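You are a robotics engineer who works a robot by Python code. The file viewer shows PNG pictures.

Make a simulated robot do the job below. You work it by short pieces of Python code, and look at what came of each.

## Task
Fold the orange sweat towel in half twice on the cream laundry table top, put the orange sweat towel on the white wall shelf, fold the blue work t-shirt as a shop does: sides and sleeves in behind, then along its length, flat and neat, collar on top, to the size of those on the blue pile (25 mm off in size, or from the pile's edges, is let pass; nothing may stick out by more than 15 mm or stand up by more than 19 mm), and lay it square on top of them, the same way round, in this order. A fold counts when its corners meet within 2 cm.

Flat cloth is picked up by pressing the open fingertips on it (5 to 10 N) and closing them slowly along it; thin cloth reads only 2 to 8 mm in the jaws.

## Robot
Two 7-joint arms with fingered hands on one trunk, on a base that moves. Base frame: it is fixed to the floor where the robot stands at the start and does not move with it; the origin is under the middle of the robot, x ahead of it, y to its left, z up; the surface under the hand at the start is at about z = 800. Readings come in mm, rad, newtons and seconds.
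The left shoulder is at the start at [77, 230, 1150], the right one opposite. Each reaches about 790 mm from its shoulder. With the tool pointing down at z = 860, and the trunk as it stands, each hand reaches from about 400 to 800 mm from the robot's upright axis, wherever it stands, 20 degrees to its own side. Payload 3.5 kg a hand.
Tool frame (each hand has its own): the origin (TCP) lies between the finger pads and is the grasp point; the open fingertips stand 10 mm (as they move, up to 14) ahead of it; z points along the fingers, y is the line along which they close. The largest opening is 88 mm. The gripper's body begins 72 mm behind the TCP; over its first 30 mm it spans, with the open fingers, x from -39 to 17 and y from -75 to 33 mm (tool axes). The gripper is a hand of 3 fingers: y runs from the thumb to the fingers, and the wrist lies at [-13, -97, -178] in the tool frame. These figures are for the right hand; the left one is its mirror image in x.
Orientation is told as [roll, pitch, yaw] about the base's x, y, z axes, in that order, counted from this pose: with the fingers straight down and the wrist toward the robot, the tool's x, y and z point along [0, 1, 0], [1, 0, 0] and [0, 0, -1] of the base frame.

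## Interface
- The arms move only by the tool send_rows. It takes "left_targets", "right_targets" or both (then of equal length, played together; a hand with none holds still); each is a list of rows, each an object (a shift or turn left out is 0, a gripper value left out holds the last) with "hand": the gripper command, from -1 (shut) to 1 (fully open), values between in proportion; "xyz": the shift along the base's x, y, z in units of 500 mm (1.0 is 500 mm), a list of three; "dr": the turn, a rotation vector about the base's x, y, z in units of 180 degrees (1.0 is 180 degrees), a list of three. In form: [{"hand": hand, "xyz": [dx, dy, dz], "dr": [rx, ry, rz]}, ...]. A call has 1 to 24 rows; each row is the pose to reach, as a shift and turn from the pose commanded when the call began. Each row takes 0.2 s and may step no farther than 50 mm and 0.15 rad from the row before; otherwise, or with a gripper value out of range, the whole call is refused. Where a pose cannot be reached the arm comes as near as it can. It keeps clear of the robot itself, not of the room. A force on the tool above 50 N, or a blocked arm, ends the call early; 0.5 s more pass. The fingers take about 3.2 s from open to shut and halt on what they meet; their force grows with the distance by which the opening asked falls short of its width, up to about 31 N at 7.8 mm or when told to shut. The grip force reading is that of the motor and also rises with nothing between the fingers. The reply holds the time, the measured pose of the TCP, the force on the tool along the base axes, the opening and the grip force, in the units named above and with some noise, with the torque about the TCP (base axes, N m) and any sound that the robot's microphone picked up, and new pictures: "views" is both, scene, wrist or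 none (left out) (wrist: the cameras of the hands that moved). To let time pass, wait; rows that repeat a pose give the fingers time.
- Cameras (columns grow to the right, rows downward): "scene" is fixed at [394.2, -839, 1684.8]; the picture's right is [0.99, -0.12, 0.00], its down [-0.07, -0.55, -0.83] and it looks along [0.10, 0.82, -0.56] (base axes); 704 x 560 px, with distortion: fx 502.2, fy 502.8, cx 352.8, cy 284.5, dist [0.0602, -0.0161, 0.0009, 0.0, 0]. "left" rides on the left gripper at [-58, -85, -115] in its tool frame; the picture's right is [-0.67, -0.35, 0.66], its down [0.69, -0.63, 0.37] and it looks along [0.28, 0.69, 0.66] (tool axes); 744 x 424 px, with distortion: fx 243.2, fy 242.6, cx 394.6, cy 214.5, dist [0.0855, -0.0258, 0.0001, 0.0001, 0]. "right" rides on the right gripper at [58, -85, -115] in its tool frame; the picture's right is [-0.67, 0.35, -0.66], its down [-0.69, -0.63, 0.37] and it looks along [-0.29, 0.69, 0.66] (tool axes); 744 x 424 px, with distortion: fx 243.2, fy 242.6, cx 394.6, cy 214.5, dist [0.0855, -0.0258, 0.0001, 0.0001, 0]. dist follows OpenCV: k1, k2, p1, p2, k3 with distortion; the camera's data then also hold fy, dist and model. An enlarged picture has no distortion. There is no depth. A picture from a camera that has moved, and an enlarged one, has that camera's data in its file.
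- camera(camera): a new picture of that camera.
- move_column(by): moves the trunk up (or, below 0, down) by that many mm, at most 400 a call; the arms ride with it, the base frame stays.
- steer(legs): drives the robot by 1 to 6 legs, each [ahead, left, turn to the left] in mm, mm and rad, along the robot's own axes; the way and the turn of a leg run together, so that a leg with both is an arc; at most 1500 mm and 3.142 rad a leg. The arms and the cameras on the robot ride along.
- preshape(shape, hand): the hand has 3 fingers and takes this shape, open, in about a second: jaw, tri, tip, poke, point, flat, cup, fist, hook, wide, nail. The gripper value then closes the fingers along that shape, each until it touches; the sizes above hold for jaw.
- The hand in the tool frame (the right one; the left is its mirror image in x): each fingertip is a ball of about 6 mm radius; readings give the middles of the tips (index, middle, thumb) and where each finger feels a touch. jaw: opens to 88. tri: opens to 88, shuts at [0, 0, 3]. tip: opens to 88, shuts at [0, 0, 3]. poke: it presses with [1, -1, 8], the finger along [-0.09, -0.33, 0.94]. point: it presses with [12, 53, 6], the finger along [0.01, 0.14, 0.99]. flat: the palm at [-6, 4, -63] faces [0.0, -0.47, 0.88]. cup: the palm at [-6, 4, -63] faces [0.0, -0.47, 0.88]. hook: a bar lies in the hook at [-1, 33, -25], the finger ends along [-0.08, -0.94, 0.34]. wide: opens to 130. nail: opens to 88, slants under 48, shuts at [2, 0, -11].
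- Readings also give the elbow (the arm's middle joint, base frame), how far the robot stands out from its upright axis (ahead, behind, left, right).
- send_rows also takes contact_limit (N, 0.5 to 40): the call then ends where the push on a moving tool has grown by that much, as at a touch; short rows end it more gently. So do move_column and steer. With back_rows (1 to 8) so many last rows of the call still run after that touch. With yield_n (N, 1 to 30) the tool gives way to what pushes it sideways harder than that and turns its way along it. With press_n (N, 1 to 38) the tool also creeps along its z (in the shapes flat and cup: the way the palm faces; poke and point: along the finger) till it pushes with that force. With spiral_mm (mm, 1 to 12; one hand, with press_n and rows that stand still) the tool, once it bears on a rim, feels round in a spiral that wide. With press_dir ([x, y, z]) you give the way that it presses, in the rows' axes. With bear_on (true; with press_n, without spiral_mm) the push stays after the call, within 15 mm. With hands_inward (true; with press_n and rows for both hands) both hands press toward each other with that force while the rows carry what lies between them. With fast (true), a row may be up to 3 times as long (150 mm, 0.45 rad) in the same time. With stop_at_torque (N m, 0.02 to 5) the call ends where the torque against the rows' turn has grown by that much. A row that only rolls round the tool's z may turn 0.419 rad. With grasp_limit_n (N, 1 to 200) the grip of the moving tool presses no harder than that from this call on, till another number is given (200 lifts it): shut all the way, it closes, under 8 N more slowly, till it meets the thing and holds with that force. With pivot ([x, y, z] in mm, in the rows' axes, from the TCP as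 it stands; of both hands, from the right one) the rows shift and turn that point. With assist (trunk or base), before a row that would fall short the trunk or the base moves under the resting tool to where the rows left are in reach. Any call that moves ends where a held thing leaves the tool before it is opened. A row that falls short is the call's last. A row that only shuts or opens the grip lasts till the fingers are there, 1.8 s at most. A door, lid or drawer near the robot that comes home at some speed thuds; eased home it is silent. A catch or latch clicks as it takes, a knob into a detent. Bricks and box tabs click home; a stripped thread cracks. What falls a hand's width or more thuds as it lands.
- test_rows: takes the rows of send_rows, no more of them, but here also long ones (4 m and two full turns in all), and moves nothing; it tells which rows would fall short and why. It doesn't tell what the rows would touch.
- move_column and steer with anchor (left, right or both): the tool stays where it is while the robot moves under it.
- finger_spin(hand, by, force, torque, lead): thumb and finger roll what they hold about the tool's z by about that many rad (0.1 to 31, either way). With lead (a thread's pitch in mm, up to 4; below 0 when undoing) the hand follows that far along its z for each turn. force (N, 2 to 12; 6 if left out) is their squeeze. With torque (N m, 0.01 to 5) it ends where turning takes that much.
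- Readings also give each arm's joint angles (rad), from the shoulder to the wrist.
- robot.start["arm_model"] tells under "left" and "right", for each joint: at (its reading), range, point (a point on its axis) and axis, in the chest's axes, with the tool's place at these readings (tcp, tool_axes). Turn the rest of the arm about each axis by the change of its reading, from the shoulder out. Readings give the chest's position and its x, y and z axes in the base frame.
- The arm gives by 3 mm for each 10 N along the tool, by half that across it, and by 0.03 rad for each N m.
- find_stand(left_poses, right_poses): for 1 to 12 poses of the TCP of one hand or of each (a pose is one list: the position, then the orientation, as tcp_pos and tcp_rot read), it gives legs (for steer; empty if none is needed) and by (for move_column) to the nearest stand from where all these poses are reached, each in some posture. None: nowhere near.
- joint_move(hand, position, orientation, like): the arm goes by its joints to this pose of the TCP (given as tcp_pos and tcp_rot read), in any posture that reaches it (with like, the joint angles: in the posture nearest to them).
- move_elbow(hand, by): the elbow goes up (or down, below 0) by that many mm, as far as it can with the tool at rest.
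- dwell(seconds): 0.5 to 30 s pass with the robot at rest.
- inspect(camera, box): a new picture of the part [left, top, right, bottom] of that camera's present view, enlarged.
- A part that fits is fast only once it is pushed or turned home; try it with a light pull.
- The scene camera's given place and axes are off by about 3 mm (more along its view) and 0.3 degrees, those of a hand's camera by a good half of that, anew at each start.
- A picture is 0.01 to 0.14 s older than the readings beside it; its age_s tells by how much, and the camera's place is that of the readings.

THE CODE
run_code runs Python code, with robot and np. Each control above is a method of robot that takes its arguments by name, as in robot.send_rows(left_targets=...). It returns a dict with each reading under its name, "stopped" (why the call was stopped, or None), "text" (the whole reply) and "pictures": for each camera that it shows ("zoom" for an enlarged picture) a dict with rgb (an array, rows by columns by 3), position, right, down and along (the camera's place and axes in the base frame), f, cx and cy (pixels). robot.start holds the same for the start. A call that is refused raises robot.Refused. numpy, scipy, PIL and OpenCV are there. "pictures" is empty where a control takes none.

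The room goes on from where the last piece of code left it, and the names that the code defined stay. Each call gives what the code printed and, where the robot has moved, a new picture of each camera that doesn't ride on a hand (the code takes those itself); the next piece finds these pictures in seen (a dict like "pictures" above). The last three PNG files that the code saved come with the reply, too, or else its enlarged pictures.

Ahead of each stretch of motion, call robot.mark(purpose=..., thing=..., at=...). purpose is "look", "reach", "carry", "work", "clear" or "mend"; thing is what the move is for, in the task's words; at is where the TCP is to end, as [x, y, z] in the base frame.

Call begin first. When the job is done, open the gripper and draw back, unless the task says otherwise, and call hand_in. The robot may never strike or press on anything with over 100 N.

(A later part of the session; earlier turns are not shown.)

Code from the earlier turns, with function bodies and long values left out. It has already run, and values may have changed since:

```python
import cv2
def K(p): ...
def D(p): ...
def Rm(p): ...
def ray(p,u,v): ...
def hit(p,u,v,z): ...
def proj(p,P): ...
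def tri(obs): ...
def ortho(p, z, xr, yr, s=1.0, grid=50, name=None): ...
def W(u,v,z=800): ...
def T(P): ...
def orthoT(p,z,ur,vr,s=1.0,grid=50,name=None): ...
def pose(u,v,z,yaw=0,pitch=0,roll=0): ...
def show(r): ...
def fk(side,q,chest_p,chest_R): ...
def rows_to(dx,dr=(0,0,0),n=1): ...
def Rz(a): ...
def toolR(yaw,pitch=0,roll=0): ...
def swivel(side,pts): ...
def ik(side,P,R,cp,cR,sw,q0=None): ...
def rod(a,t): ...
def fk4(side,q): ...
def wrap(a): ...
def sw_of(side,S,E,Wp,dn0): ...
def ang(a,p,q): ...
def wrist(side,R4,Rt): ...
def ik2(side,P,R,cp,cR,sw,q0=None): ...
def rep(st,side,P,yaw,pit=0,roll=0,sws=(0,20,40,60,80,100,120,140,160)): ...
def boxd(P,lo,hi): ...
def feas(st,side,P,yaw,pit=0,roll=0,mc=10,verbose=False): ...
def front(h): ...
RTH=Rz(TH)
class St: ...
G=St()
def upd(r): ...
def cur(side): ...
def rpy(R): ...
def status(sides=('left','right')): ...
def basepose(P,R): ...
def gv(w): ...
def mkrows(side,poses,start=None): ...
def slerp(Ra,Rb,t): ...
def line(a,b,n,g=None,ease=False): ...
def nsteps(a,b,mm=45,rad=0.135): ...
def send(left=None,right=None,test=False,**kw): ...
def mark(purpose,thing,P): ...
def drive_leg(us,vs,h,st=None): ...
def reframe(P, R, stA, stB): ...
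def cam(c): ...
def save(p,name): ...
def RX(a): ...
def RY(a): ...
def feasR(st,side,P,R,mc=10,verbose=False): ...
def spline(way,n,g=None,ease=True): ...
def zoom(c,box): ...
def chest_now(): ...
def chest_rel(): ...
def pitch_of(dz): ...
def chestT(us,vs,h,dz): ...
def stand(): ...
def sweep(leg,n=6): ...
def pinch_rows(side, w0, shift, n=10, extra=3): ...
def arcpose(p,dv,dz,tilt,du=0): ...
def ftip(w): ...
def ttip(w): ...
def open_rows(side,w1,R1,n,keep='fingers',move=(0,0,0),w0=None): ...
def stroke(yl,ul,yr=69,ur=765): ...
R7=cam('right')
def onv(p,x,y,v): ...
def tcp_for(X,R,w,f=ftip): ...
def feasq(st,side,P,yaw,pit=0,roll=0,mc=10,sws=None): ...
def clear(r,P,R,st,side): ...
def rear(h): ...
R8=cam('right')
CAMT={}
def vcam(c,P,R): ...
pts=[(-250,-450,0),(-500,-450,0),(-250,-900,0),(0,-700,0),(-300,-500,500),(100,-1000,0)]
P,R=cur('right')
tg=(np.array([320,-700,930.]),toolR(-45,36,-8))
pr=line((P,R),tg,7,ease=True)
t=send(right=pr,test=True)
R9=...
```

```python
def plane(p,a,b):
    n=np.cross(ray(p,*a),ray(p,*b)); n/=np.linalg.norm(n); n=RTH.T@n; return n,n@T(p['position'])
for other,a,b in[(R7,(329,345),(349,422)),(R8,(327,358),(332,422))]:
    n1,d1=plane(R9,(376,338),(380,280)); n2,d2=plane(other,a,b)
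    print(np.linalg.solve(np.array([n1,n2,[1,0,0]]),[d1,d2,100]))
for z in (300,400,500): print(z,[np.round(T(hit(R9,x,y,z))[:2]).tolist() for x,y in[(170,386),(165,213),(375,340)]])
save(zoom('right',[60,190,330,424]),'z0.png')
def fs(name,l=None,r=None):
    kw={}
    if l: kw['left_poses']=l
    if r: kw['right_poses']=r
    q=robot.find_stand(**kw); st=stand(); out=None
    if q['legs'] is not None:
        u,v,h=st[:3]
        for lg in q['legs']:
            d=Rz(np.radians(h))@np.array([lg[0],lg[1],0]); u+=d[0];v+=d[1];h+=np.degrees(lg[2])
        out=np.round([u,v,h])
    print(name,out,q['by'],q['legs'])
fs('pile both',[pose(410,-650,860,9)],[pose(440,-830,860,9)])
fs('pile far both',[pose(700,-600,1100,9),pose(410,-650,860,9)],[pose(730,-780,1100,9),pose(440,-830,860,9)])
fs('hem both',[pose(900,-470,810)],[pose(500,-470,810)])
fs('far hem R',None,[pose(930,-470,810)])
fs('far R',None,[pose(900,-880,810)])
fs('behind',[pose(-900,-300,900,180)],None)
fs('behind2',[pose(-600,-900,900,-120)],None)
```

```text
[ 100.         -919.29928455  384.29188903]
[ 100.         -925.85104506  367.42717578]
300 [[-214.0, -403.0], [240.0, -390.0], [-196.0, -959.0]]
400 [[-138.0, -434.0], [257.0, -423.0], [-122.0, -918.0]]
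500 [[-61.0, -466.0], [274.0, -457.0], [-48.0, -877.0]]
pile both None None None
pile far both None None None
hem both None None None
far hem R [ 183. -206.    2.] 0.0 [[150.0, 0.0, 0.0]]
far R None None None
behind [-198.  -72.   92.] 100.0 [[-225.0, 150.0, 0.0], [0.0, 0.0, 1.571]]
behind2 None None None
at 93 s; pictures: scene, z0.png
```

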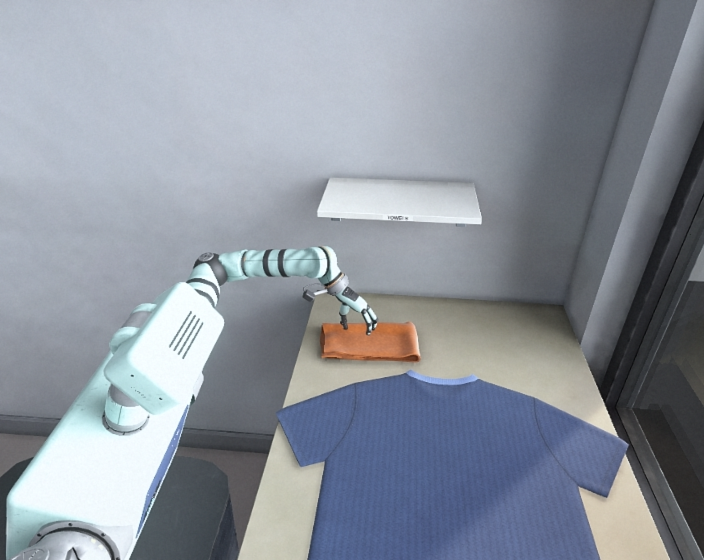

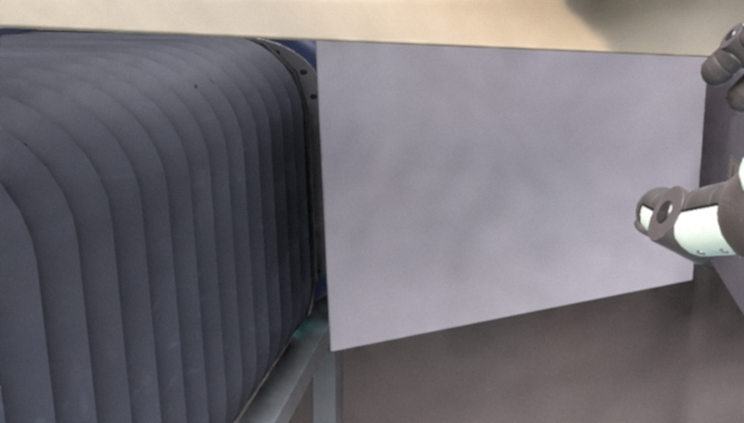

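```python
st=stand()
feas(st,'left',(280,295,795),0,-45,verbose=True)
P,R=cur('left'); Rq=toolR(-5,-12)
def sq_path():
    a=(tcp_for((376,243,812),Rq,5),Rq); b=(tcp_for((400,252,812),Rq,5),Rq)
    return spline([cur('left'),((410,262,858),slerp(cur('left')[1],Rq,.6)),(a[0]+[-2,0,22],Rq),a],9,gv(5))+line(a,b,7)
p1=sq_path(); send(left=p1,test=True)
Rg=toolR(0,-45)
p2=[p1[8],p1[-1],((400,260,850),toolR(0)),((470,300,826),toolR(0)),((355,300,826),toolR(0)),((340,300,870),toolR(0,-15)),((290,298,840),toolR(0,-35)),((285,298,795),Rg),((320,298,800),Rg),((318,298,818),Rg),((340,290,950),toolR(0,-35)),((400,250,1080),toolR(0,-25))]
send(left=p2,test=True);
```

```text
0 OK [136  86 677] [0.4 0.1 1.9 2.2] [ 2.5 -2.3  0. ] {'wall': 182, 'shelf': 306, 'table': 129, 'col': 64, 'chest': 79}
   15 OK [ 68  75 685] [0.1 0.1 1.7 2.2] [ 2.3 -1.9 -0.2] {'wall': 182, 'shelf': 306, 'table': 131, 'col': 60, 'chest': 68}
   30 OK [  3  73 709] [-0.1  0.1  1.5  2.2] [ 2.3 -1.6 -0.4] {'wall': 182, 'shelf': 306, 'table': 131, 'col': 66, 'chest': 69}
   45 OK [-54  80 748] [-0.3  0.1  1.3  2.2] [ 2.3 -1.3 -0.6] {'wall': 182, 'shelf': 306, 'table': 131, 'col': 78, 'chest': 75}
   60 OK [-99  95 797] [-0.6  0.2  1.1  2.2] [ 2.4 -1.  -0.8] {'wall': 182, 'shelf': 306, 'table': 131, 'col': 107, 'chest': 86}
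   75 OK [-129  116  854] [-0.7  0.3  1.   2.2] [ 2.5 -0.8 -1.1] {'wall': 182, 'shelf': 306, 'table': 131, 'col': 149, 'chest': 105}
   90 -- [-142  143  914] [-0.9  0.5  0.8  2.2] [ 2.9 -0.6 -1.5] {'wall': 182, 'shelf': 306, 'table': 131, 'col': 185, 'chest': 128}
   105 -- [-137  173  973] [-1.1  0.6  0.7  2.2] [-2.8 -0.6 -2. ] {'wall': 182, 'shelf': 306, 'table': 131, 'col': 190, 'chest': 150}
   120 -- [-116  203 1028] [-1.2  0.8  0.7  2.2] [-2.3 -0.7 -2.4] {'wall': 182, 'shelf': 306, 'table': 131, 'col': 193, 'chest': 168}
   135 -- [ -80  232 1074] [-1.4  1.   0.6  2.2] [-2.  -0.9 -2.7] {'wall': 182, 'shelf': 306, 'table': 131, 'col': 196, 'chest': 182}
   150 -- [ -31  258 1110] [-1.6  1.2  0.6  2.2] [-1.7 -1.1 -2.7] {'wall': 182, 'shelf': 306, 'table': 131, 'col': 198, 'chest': 193}
every row is in reach
every row is in reach
at 93 s; pictures: scene
```

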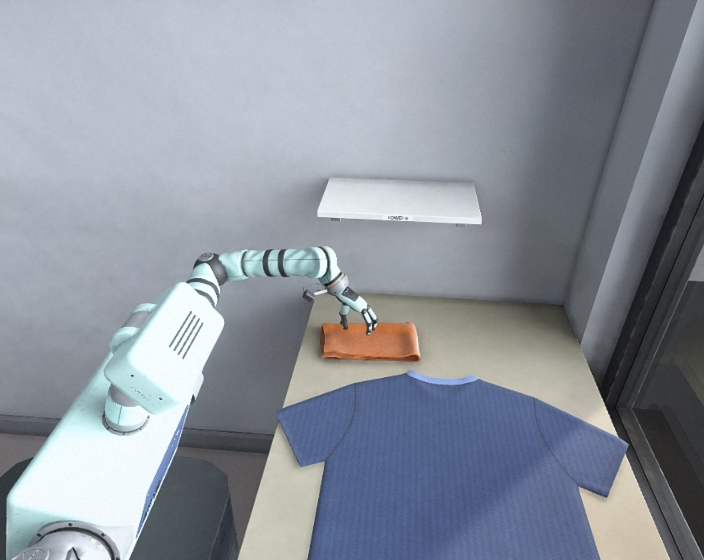

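```python
mark('mend','orange sweat towel',p1[-1][0])
send(left=sq_path()); status(['left'])
Za=zoom('scene',[312,325,362,370]); save(Za,'z0.png'); Zs=zoom('scene',[310,280,450,380]); save(Zs,'z1.png'); save(zoom('left',[330,100,620,380]),'l.png')
```

```text
t 96.6 stopped None stand [  32.8 -212.6    2.4 -117. ]
  left [390.8 252.6 813.8] rpy [  0. -12.  -5.] F [-0.7  0.4  1.3] w 4.8 gf 0.0 el [-19. 282. 894.] q [-0.52  0.96  1.    2.36  1.7  -1.17  0.36]
at 97 s; pictures: scene, z0.png, z1.png, l.png
```

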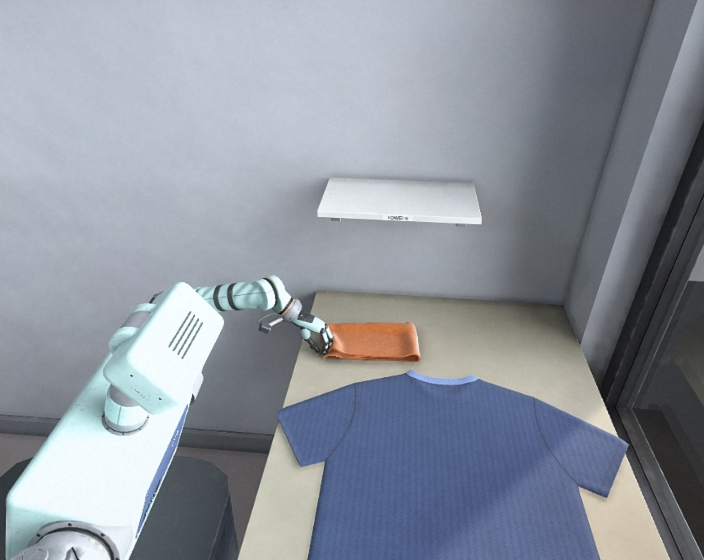

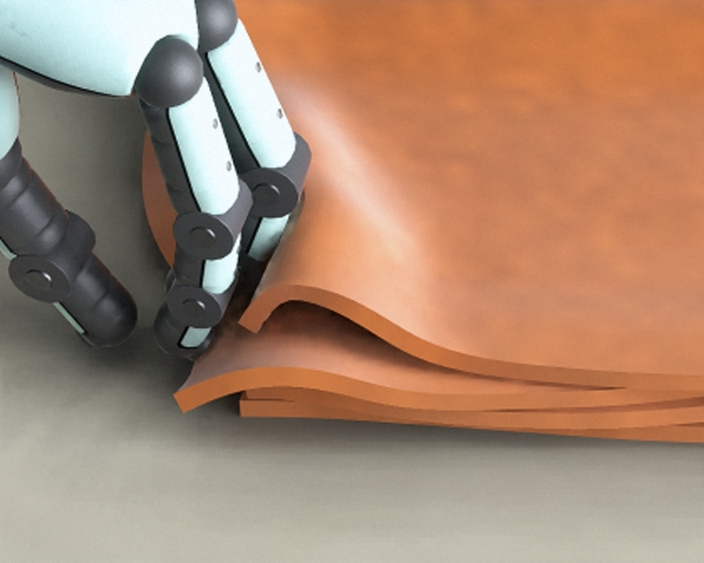

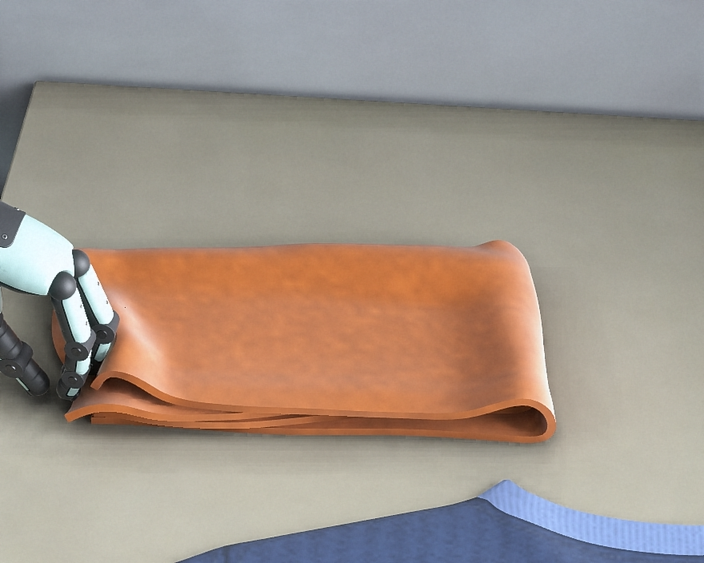

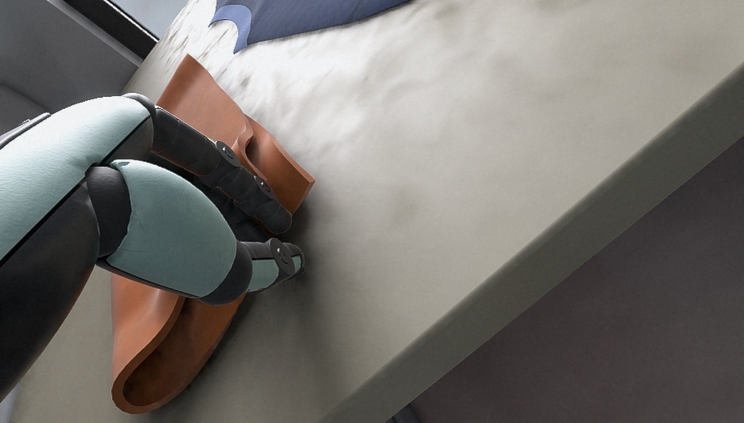

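```python
Rg=toolR(0,-50)
a=(tcp_for((362,288,809),Rg,42,ttip),Rg); b=(tcp_for((402,288,807),Rg,42,ttip),Rg)
P,R=cur('left')
pl=spline([(P,R),(P+[-16,2,4],R),a],8)
ws=[5,5,10,16,22,29,36,42]
pl=[(p[0],p[1],gv(w)) for p,w in zip(pl,ws)]
for p,w in zip(pl,ws): print(np.round(p[0]+p[1]@ttip(w)),np.round(p[0]+p[1]@ftip(w)))
t=send(left=pl+line(a,b,5),test=True)
if 'every row' in t['text']:
    mark('mend','orange sweat towel',b[0])
    send(left=pl); status(['left'])
    Za=zoom('scene',[295,305,375,375]); save(Za,'z0.png'); L7=cam('left'); save(zoom('left',[330,100,660,400]),'l.png')
```

```text
[367. 256. 815.] [384. 255. 818.]
[367. 260. 817.] [384. 259. 822.]
[365. 264. 818.] [386. 263. 826.]
[364. 269. 818.] [389. 268. 832.]
[363. 274. 817.] [391. 273. 837.]
[362. 279. 815.] [394. 279. 842.]
[362. 284. 812.] [396. 284. 846.]
[362. 288. 809.] [398. 288. 850.]
every row is in reach
t 98.7 stopped None stand [  32.8 -212.6    2.4 -117. ]
  left [378.1 287.7 831. ] rpy [  0.2 -50.1  -0.2] F [ 0.5 -1.1  0.8] w 39.6 gf 0.1 el [-28. 143. 747.] q [-0.26  0.32  1.06  2.3   1.94 -0.92 -0.48]
at 99 s; pictures: scene, z0.png, l.png
```

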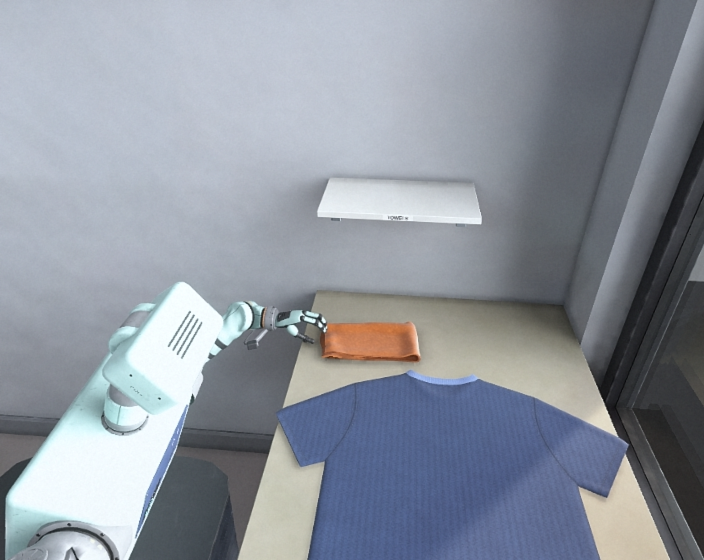

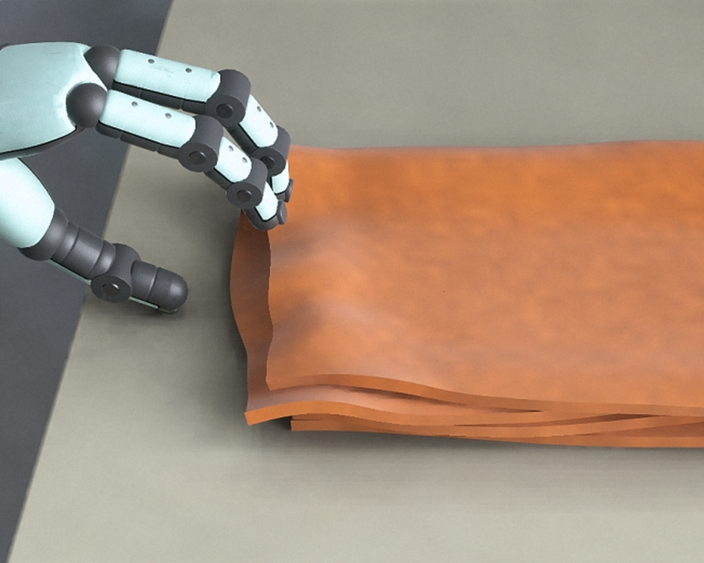

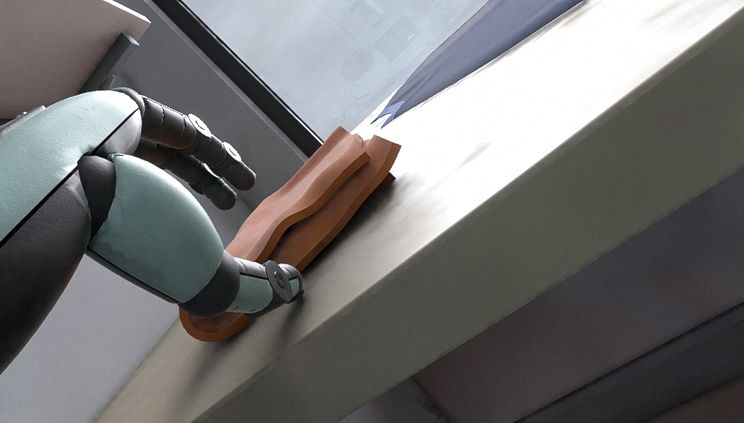

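```python
Zl=zoom('left',[420,130,560,280]); save(Zl,'l.png'); print(T(Zl['position']))
def onu(p,x,y,u):
    d=RTH.T@ray(p,x,y); o=T(p['position']); return o+d*(u-o[0])/d[0]
def orthoU(p,u,vr,zr,s=4,name=None):
    vs=np.arange(vr[1],vr[0],-1/s); zs=np.arange(zr[1],zr[0],-1/s); V,Zz=np.meshgrid(vs,zs)
    Pw=np.stack([np.full(V.size,u),V.ravel(),Zz.ravel()],1)@RTH.T; uv=proj(p,Pw)
    im=cv2.remap(np.ascontiguousarray(p['rgb']),uv[:,0].reshape(V.shape).astype(np.float32),uv[:,1].reshape(V.shape).astype(np.float32),cv2.INTER_CUBIC); ov=im.copy()
    for z in range(int(np.ceil(zr[0]/10))*10,int(zr[1]),10):
        r=int((zr[1]-z)*s); cv2.line(ov,(0,r),(im.shape[1],r),(255,255,0),1)
    for v in range(int(np.ceil(vr[0]/20))*20,int(vr[1]),20):
        c=int((vr[1]-v)*s); cv2.line(ov,(c,0),(c,im.shape[0]),(255,255,0),1)
    im=cv2.addWeighted(ov,.25,im,.75,0)
    for z in range(int(np.ceil(zr[0]/10))*10,int(zr[1]),10): cv2.putText(im,str(z),(0,int((zr[1]-z)*s)),0,.35,(255,0,0),1)
    for v in range(int(np.ceil(vr[0]/20))*20,int(vr[1]),20): cv2.putText(im,str(v),(int((vr[1]-v)*s),10),0,.35,(255,0,0),1)
    if name: save(im,name)
    return im
Zl2=zoom('left',[340,110,600,370])
a=orthoU(Zl2,389,(200,380),(780,850),5); b_=orthoU(L7,329,(120,300),(700,820),5); save(np.vstack([a,b_]),'o1.png'); save(L7,'z1.png')
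```

```text
[234.43938633 230.13575154 839.3       ]
at 99 s; pictures: l.png, o1.png, z1.png
```

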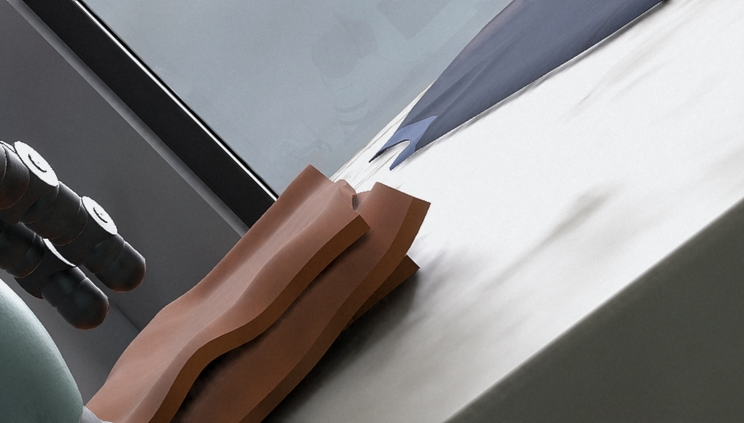

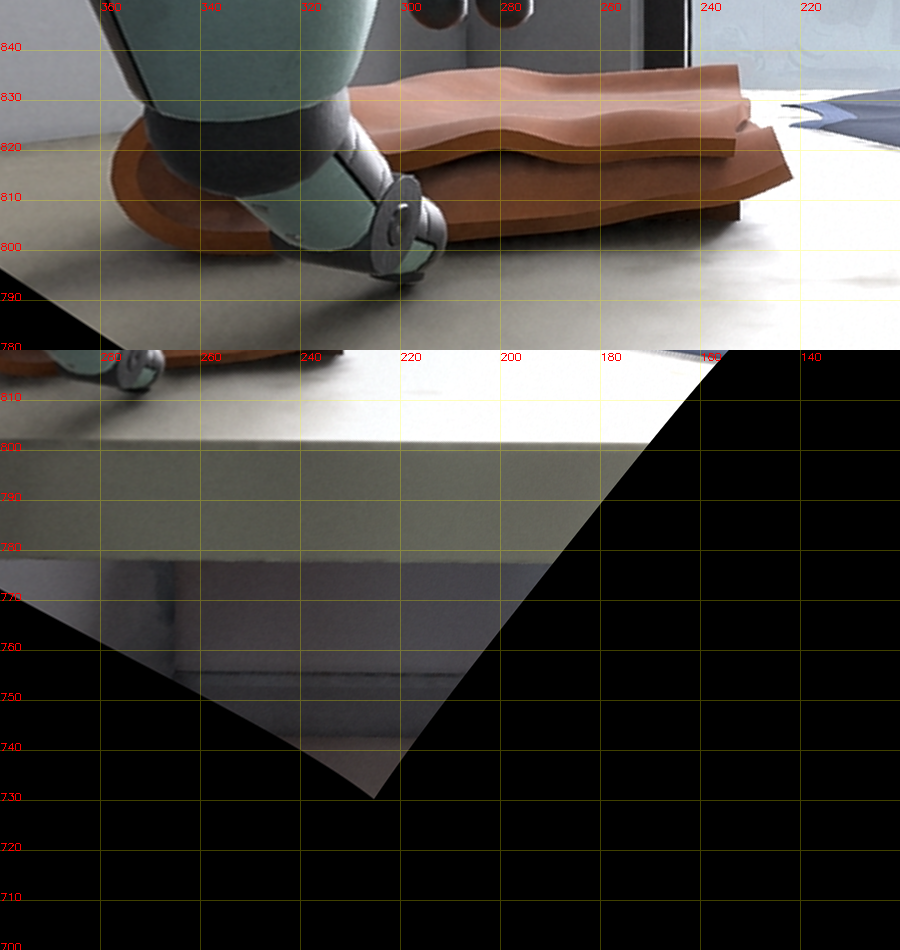

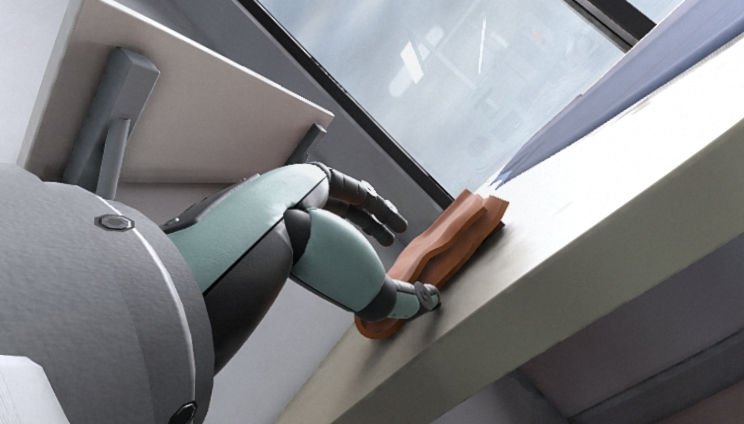

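```python
def th(u,v,z,R=Rg,w=40): return (tcp_for((u,v,z),R,w,ttip),R)
pl=spline([cur('left'),th(366,250,809),th(378,238,807.8),th(400,238,807.8)],9)
mark('mend','orange sweat towel',th(402,268,808)[0])
send(left=pl); status(['left']); print(G.last['left_fingertips'])
Za=zoom('scene',[295,305,375,375]); save(Za,'z0.png'); save(zoom('left',[340,150,560,370]),'l.png')
```

```text
t 101.4 stopped None stand [  32.8 -212.6    2.4 -117. ]
  left [414.3 237.8 829.2] rpy [  0.2 -50.1  -0.2] F [0.5 0.3 2. ] w 41.4 gf 0.0 el [ -5. 131. 728.] q [-0.18  0.28  0.92  2.44  1.61 -0.88 -0.29]
[[-4.7, 26.9, 2.9], [8.1, 27.9, 2.6], [0.2, -27.6, 2.2]]
at 101 s; pictures: scene, z0.png, l.png
```

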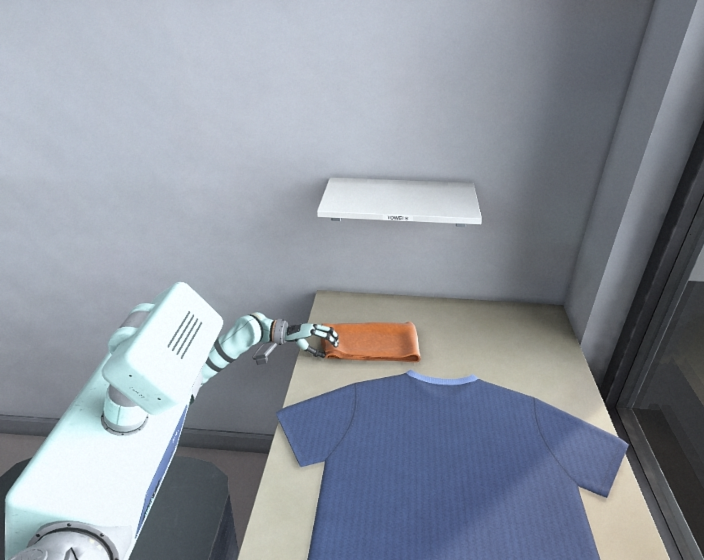

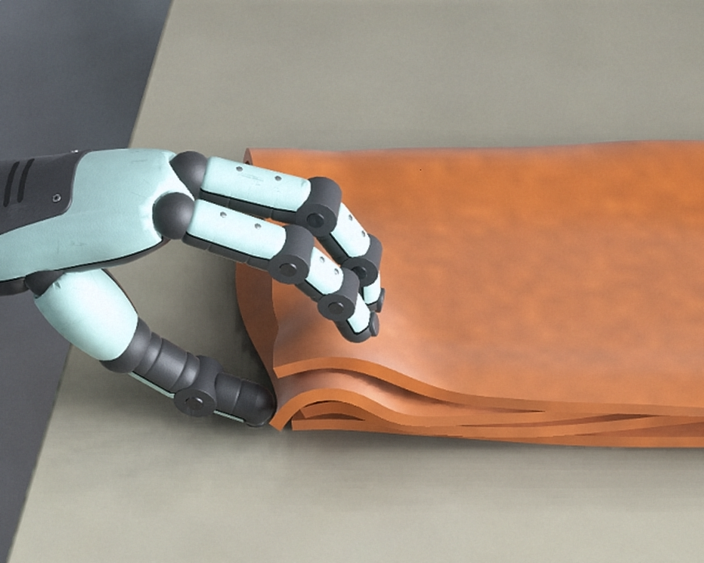

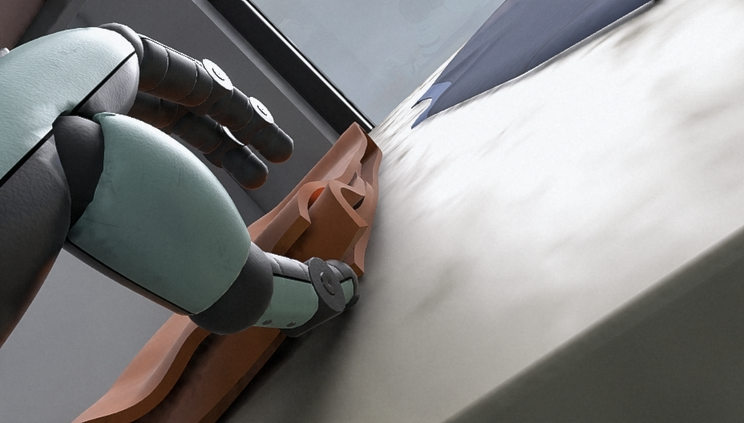

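```python
pl=spline([cur('left'),th(400,238,816),th(401,238,824)],5)
send(left=pl); status(['left'])
Za=zoom('scene',[295,305,375,375]); save(Za,'z0.png'); save(zoom('left',[340,150,560,370]),'l.png')
```

```text
t 102.9 stopped None stand [  32.8 -212.6    2.4 -117. ]
  left [416.9 238.7 845.4] rpy [  0.2 -50.1  -0.2] F [ 0.6  1.1 -1. ] w 42.3 gf 0.1 el [ -1. 146. 731.] q [-0.17  0.32  0.95  2.46  1.59 -0.9  -0.19]
at 103 s; pictures: scene, z0.png, l.png
```

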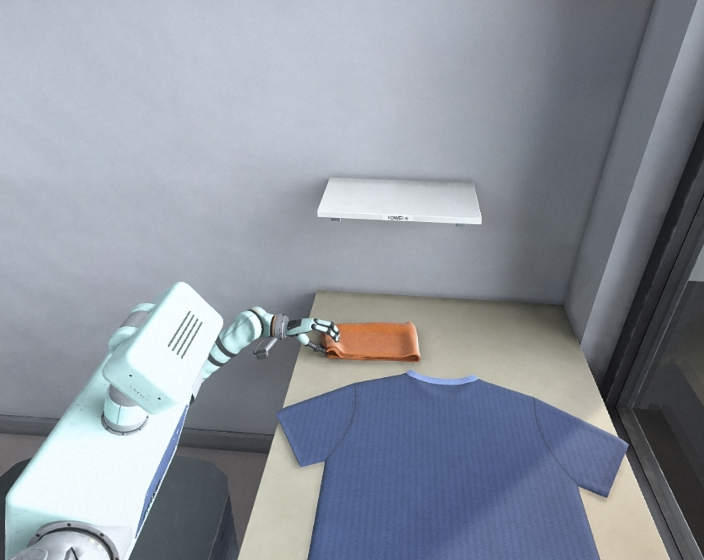

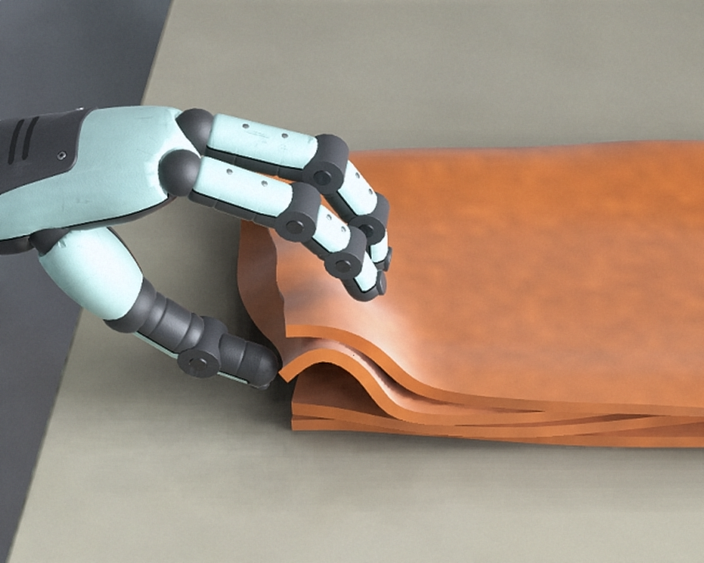

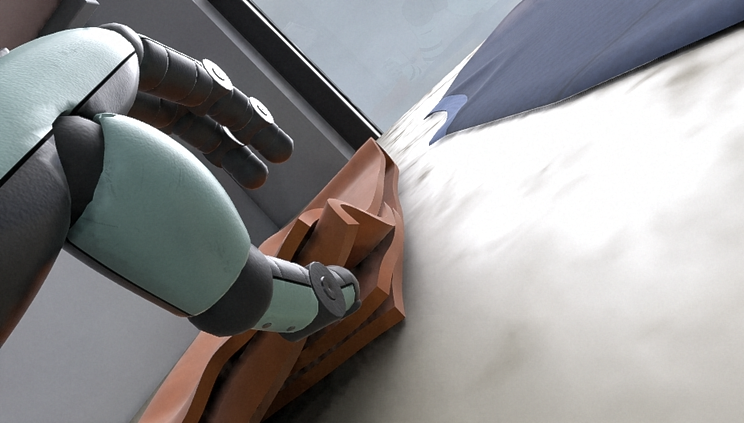

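```python
pl=spline([cur('left'),th(405,241,836),th(413,245,846)],6)
t=send(left=pl,test=True)
send(left=pl); status(['left'])
Za=zoom('scene',[295,305,375,375]); save(Za,'z0.png'); save(zoom('left',[340,150,560,370]),'l.png')
```

```text
every row is in reach
t 104.5 stopped None stand [  32.8 -212.6    2.4 -117. ]
  left [428.6 245.3 867.5] rpy [ -0.5 -50.    0.4] F [0.3 1.  0. ] w 42.3 gf 0.1 el [ 12. 174. 739.] q [-0.14  0.42  0.97  2.45  1.54 -0.92 -0.05]
at 104 s; pictures: scene, z0.png, l.png
```

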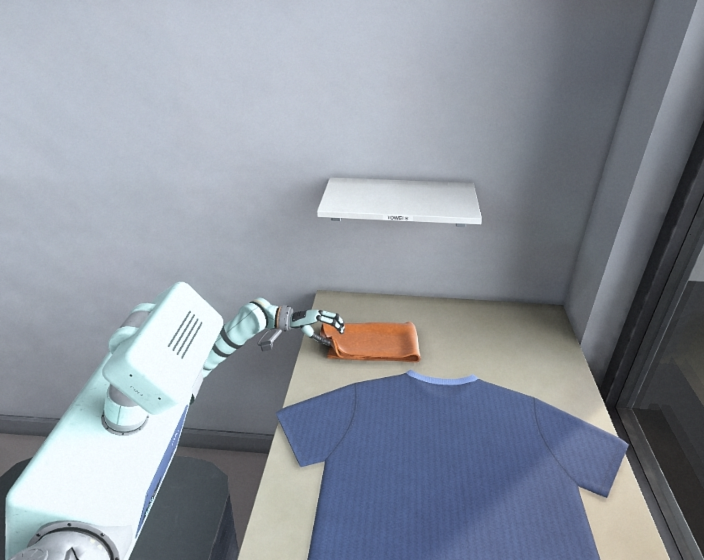

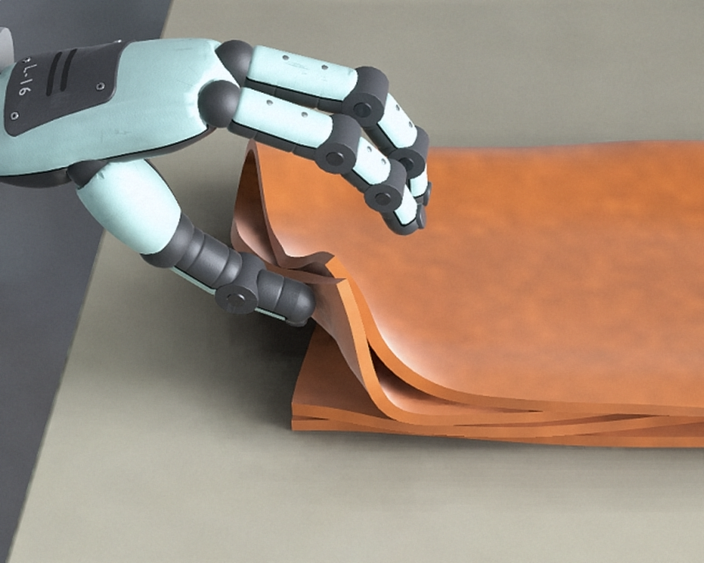

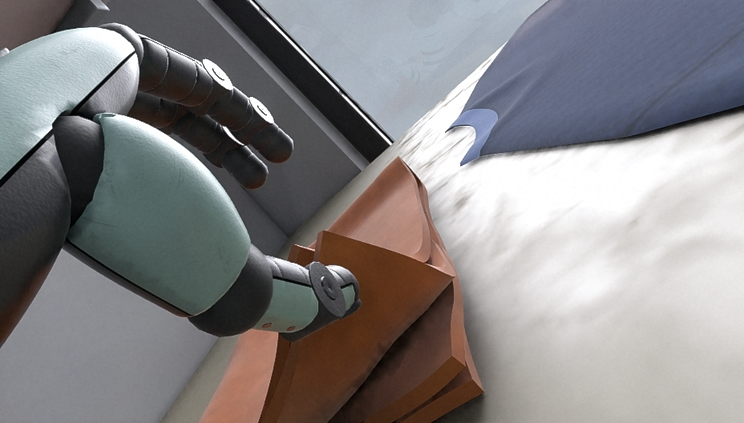

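```python
pl=spline([cur('left'),th(417,258,835),th(426,280,828)],7)
t=send(left=pl,test=True)
send(left=pl); status(['left'])
Za=zoom('scene',[295,305,375,375]); save(Za,'z0.png'); save(zoom('left',[340,150,560,370]),'l.png')
```

```text
every row is in reach
t 106.4 stopped None stand [  32.8 -212.6    2.4 -117. ]
  left [441.2 280.2 849.1] rpy [  0.2 -49.9  -0.2] F [ 1.2 -0.3  2. ] w 42.0 gf 0.0 el [ 25. 182. 738.] q [-0.1   0.45  0.96  2.3   1.64 -0.9  -0.22]
at 106 s; pictures: scene, z0.png, l.png
```

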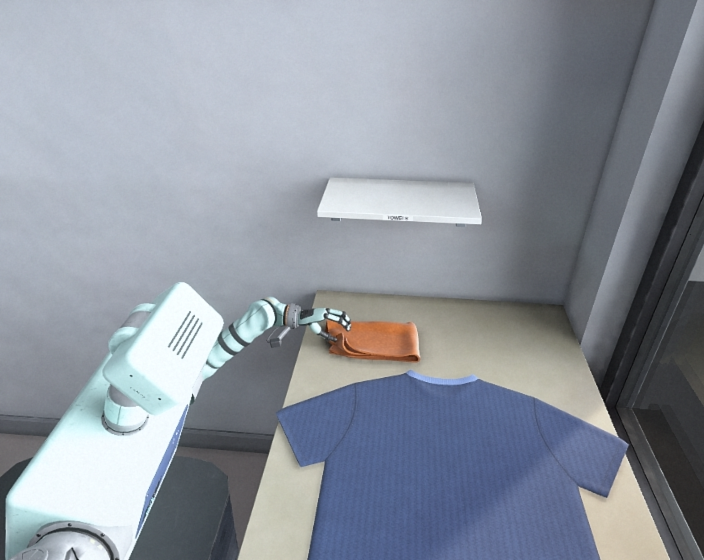

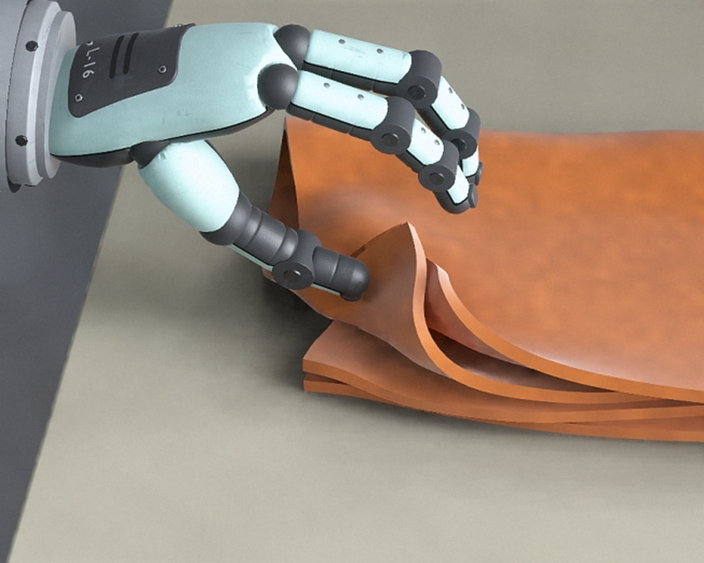

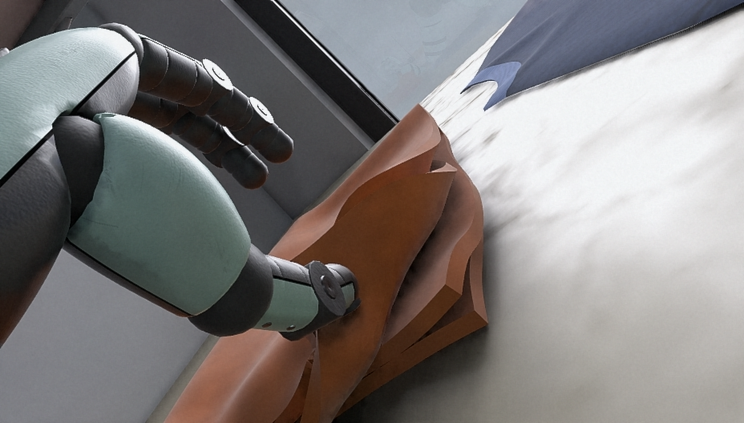

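```python
P,R=cur('left'); X=P+R@ttip(42); R2=toolR(0,-18)
pl=[]
for i in range(1,6):
    Rt=slerp(R,R2,i/5); pl.append((X-Rt@ttip(42),Rt,gv(42)))
for i in range(1,10):
    w=42*(1-i/9); pl.append((X-R2@ttip(max(w,6)),R2,gv(w)))
pl+=[pl[-1]]*2
t=send(left=pl,test=True)
if 'every row' in t['text']:
    mark('mend','orange sweat towel',pl[-1][0])
    send(left=pl); status(['left'])
    Za=zoom('scene',[305,300,385,370]); save(Za,'z0.png'); save(zoom('left',[340,150,560,370]),'l.png')
```

```text
every row is in reach
t 109.8 stopped None stand [  32.8 -212.6    2.4 -117. ]
  left [433.3 280.1 831.7] rpy [  0.1 -18.    0.2] F [0.7 0.7 1.5] w 3.6 gf 30.7 el [ 26. 284. 847.] q [-0.27  0.93  0.95  2.27  1.61 -1.28  0.44]
at 110 s; pictures: scene, z0.png, l.png
```

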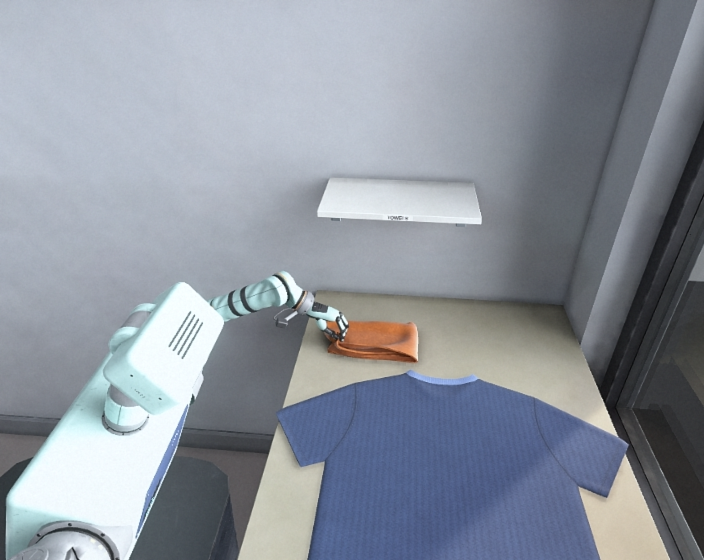

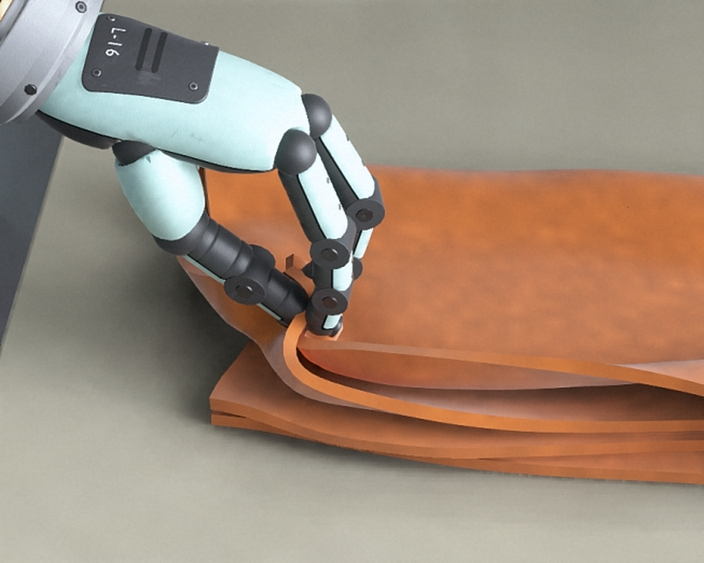

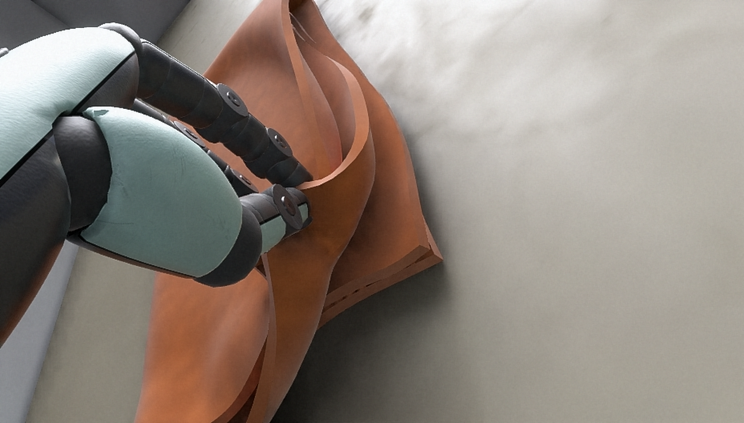

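```python
print('bottom corner',T(hit(Za,211,424,800)))
P,R=cur('left')
pl=spline([(P,R),((448,272,862),toolR(0,-28)),((440,262,858),toolR(0,-40))],6)
t=send(left=pl,test=True)
send(left=pl); status(['left'])
Zs=zoom('scene',[310,290,430,375]); save(Zs,'z0.png'); save(zoom('left',[320,110,580,400]),'l.png')
```

```text
bottom corner [403.93765466 257.43213828 800.        ]
every row is in reach
t 111.5 stopped None stand [  32.8 -212.6    2.4 -117. ]
  left [439.9 262.2 857.9] rpy [ -0.1 -39.9   0.1] F [ 1.4 -0.2  0.7] w 0.6 gf 31.0 el [ 20. 220. 770.] q [-0.15  0.61  0.96  2.38  1.5  -1.04  0.16]
at 112 s; pictures: scene, z0.png, l.png
```

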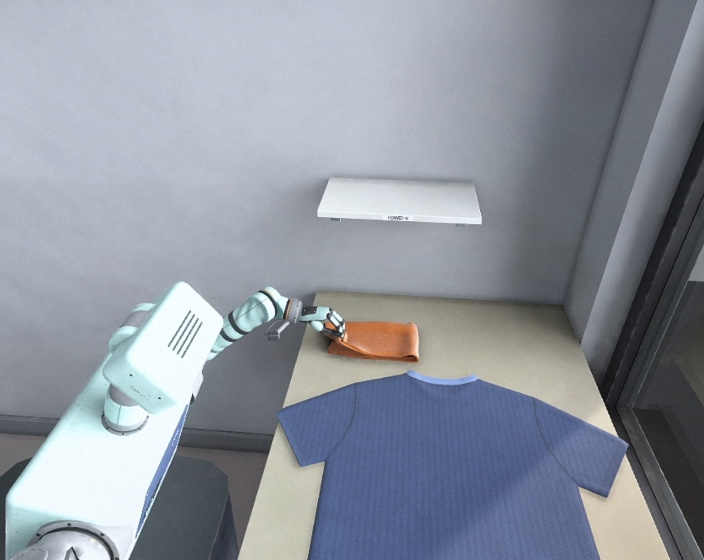

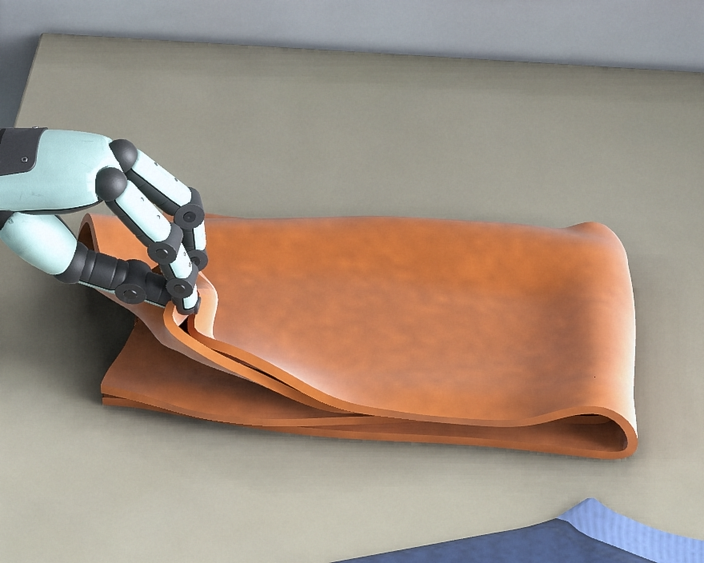

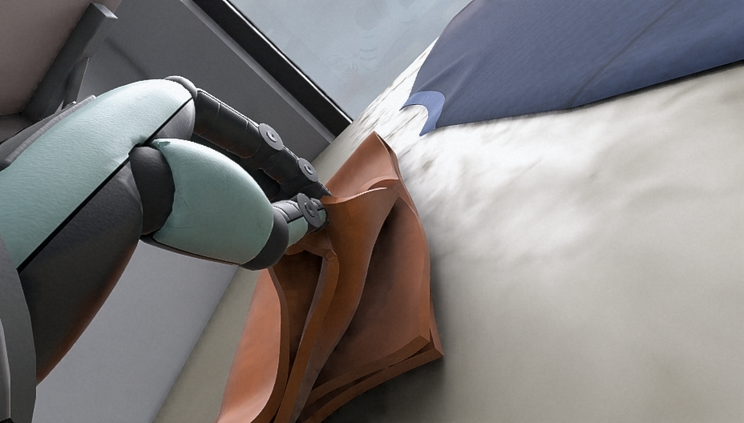

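```python
P,R=cur('left'); R2=toolR(0,-48); e=(np.array([434,262,829.]),R2)
pl=line((P,R),e,4,ease=True); X=e[0]+R2@ttip(2)
for i in range(1,7):
    w=2+38*i/6; pl.append((X-R2@ttip(w),R2,gv(w)))
pl+=spline([pl[-1][:2],(pl[-1][0]+[-20,-6,-3],R2),(pl[-1][0]+[-52,-6,-2],R2)],7,gv(40))
t=send(left=pl,test=True)
if 'every row' in t['text']:
    mark('clear','orange sweat towel',pl[-1][0])
    send(left=pl); status(['left'])
    Zs=zoom('scene',[310,290,430,375]); save(Zs,'z0.png'); Za=zoom('scene',[312,320,362,365]); save(Za,'z1.png'); Zl=zoom('left',[340,110,600,370]); save(Zl,'l.png')
```

```text
every row is in reach
t 118.7 stopped None stand [  32.8 -212.6    2.4 -117. ]
  left [395.2 255.2 842.2] rpy [  0.1 -47.9   0.1] F [ 2.2 -0.4  2.6] w 40.2 gf 0.0 el [-22. 150. 747.] q [-0.25  0.34  1.01  2.43  1.71 -0.9  -0.25]
at 119 s; pictures: scene, z0.png, z1.png, l.png
```

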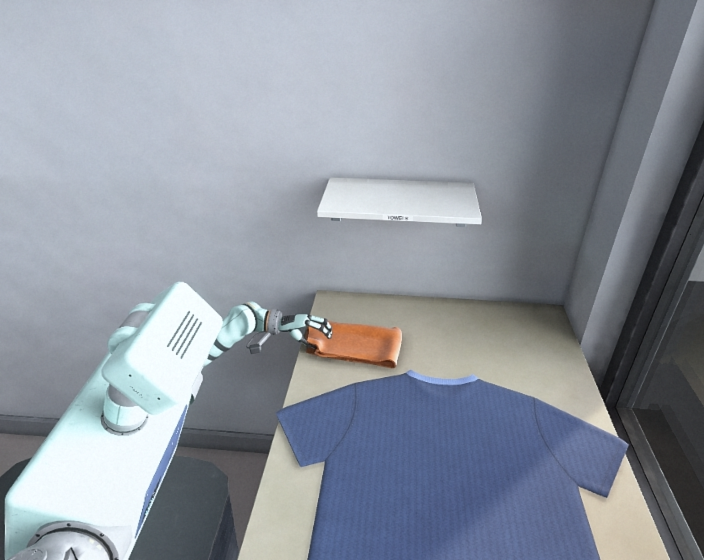

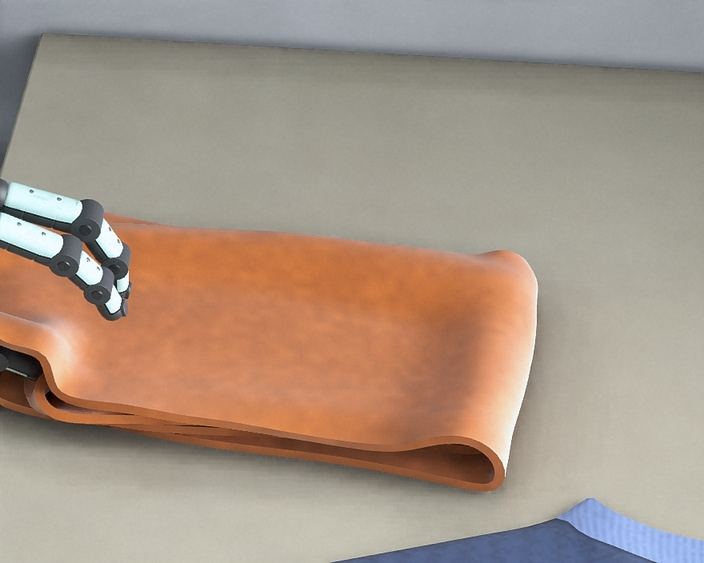

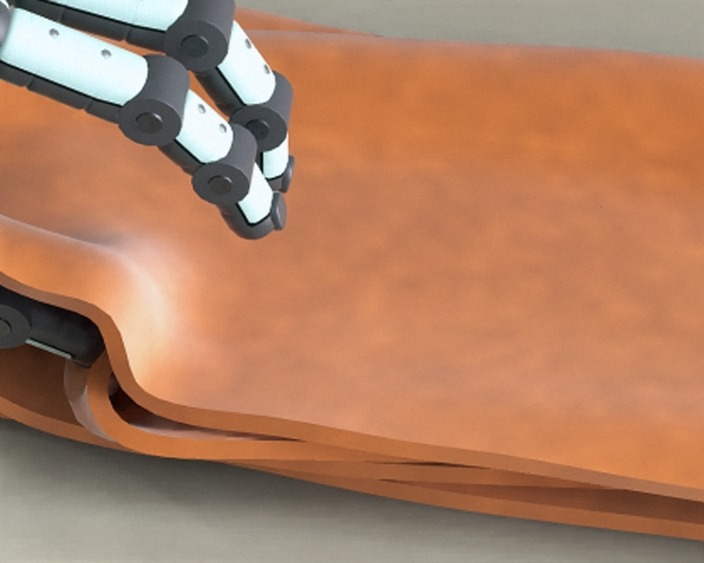

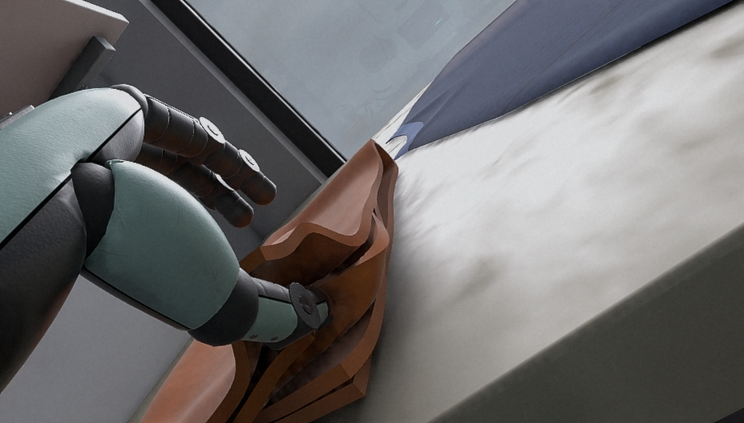

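```python
Za=zoom('scene',[290,315,350,370]); save(Za,'z0.png'); save(zoom('left',[380,210,500,330]),'l.png'); print(G.last['left_fingertips'],G.r['text'].split('\n')[-3:]); print(cur('left')[0]+cur('left')[1]@np.array(G.last['left_fingertips'][2]))
```

```text
[[-5.1, 26.5, 4.1], [9.7, 25.8, 4.1], [-1.4, -27.6, 3.3]] ['chest position: [60.1, -228.3, 989.8]', 'chest axes: [[0.9187, -0.1765, -0.3534], [0.189, 0.982, 0.001], [0.3468, -0.0677, 0.9355]]', 'stops so far: 2']
[379.16077113 253.82139716 819.50739024]
at 119 s; pictures: z0.png, l.png
```

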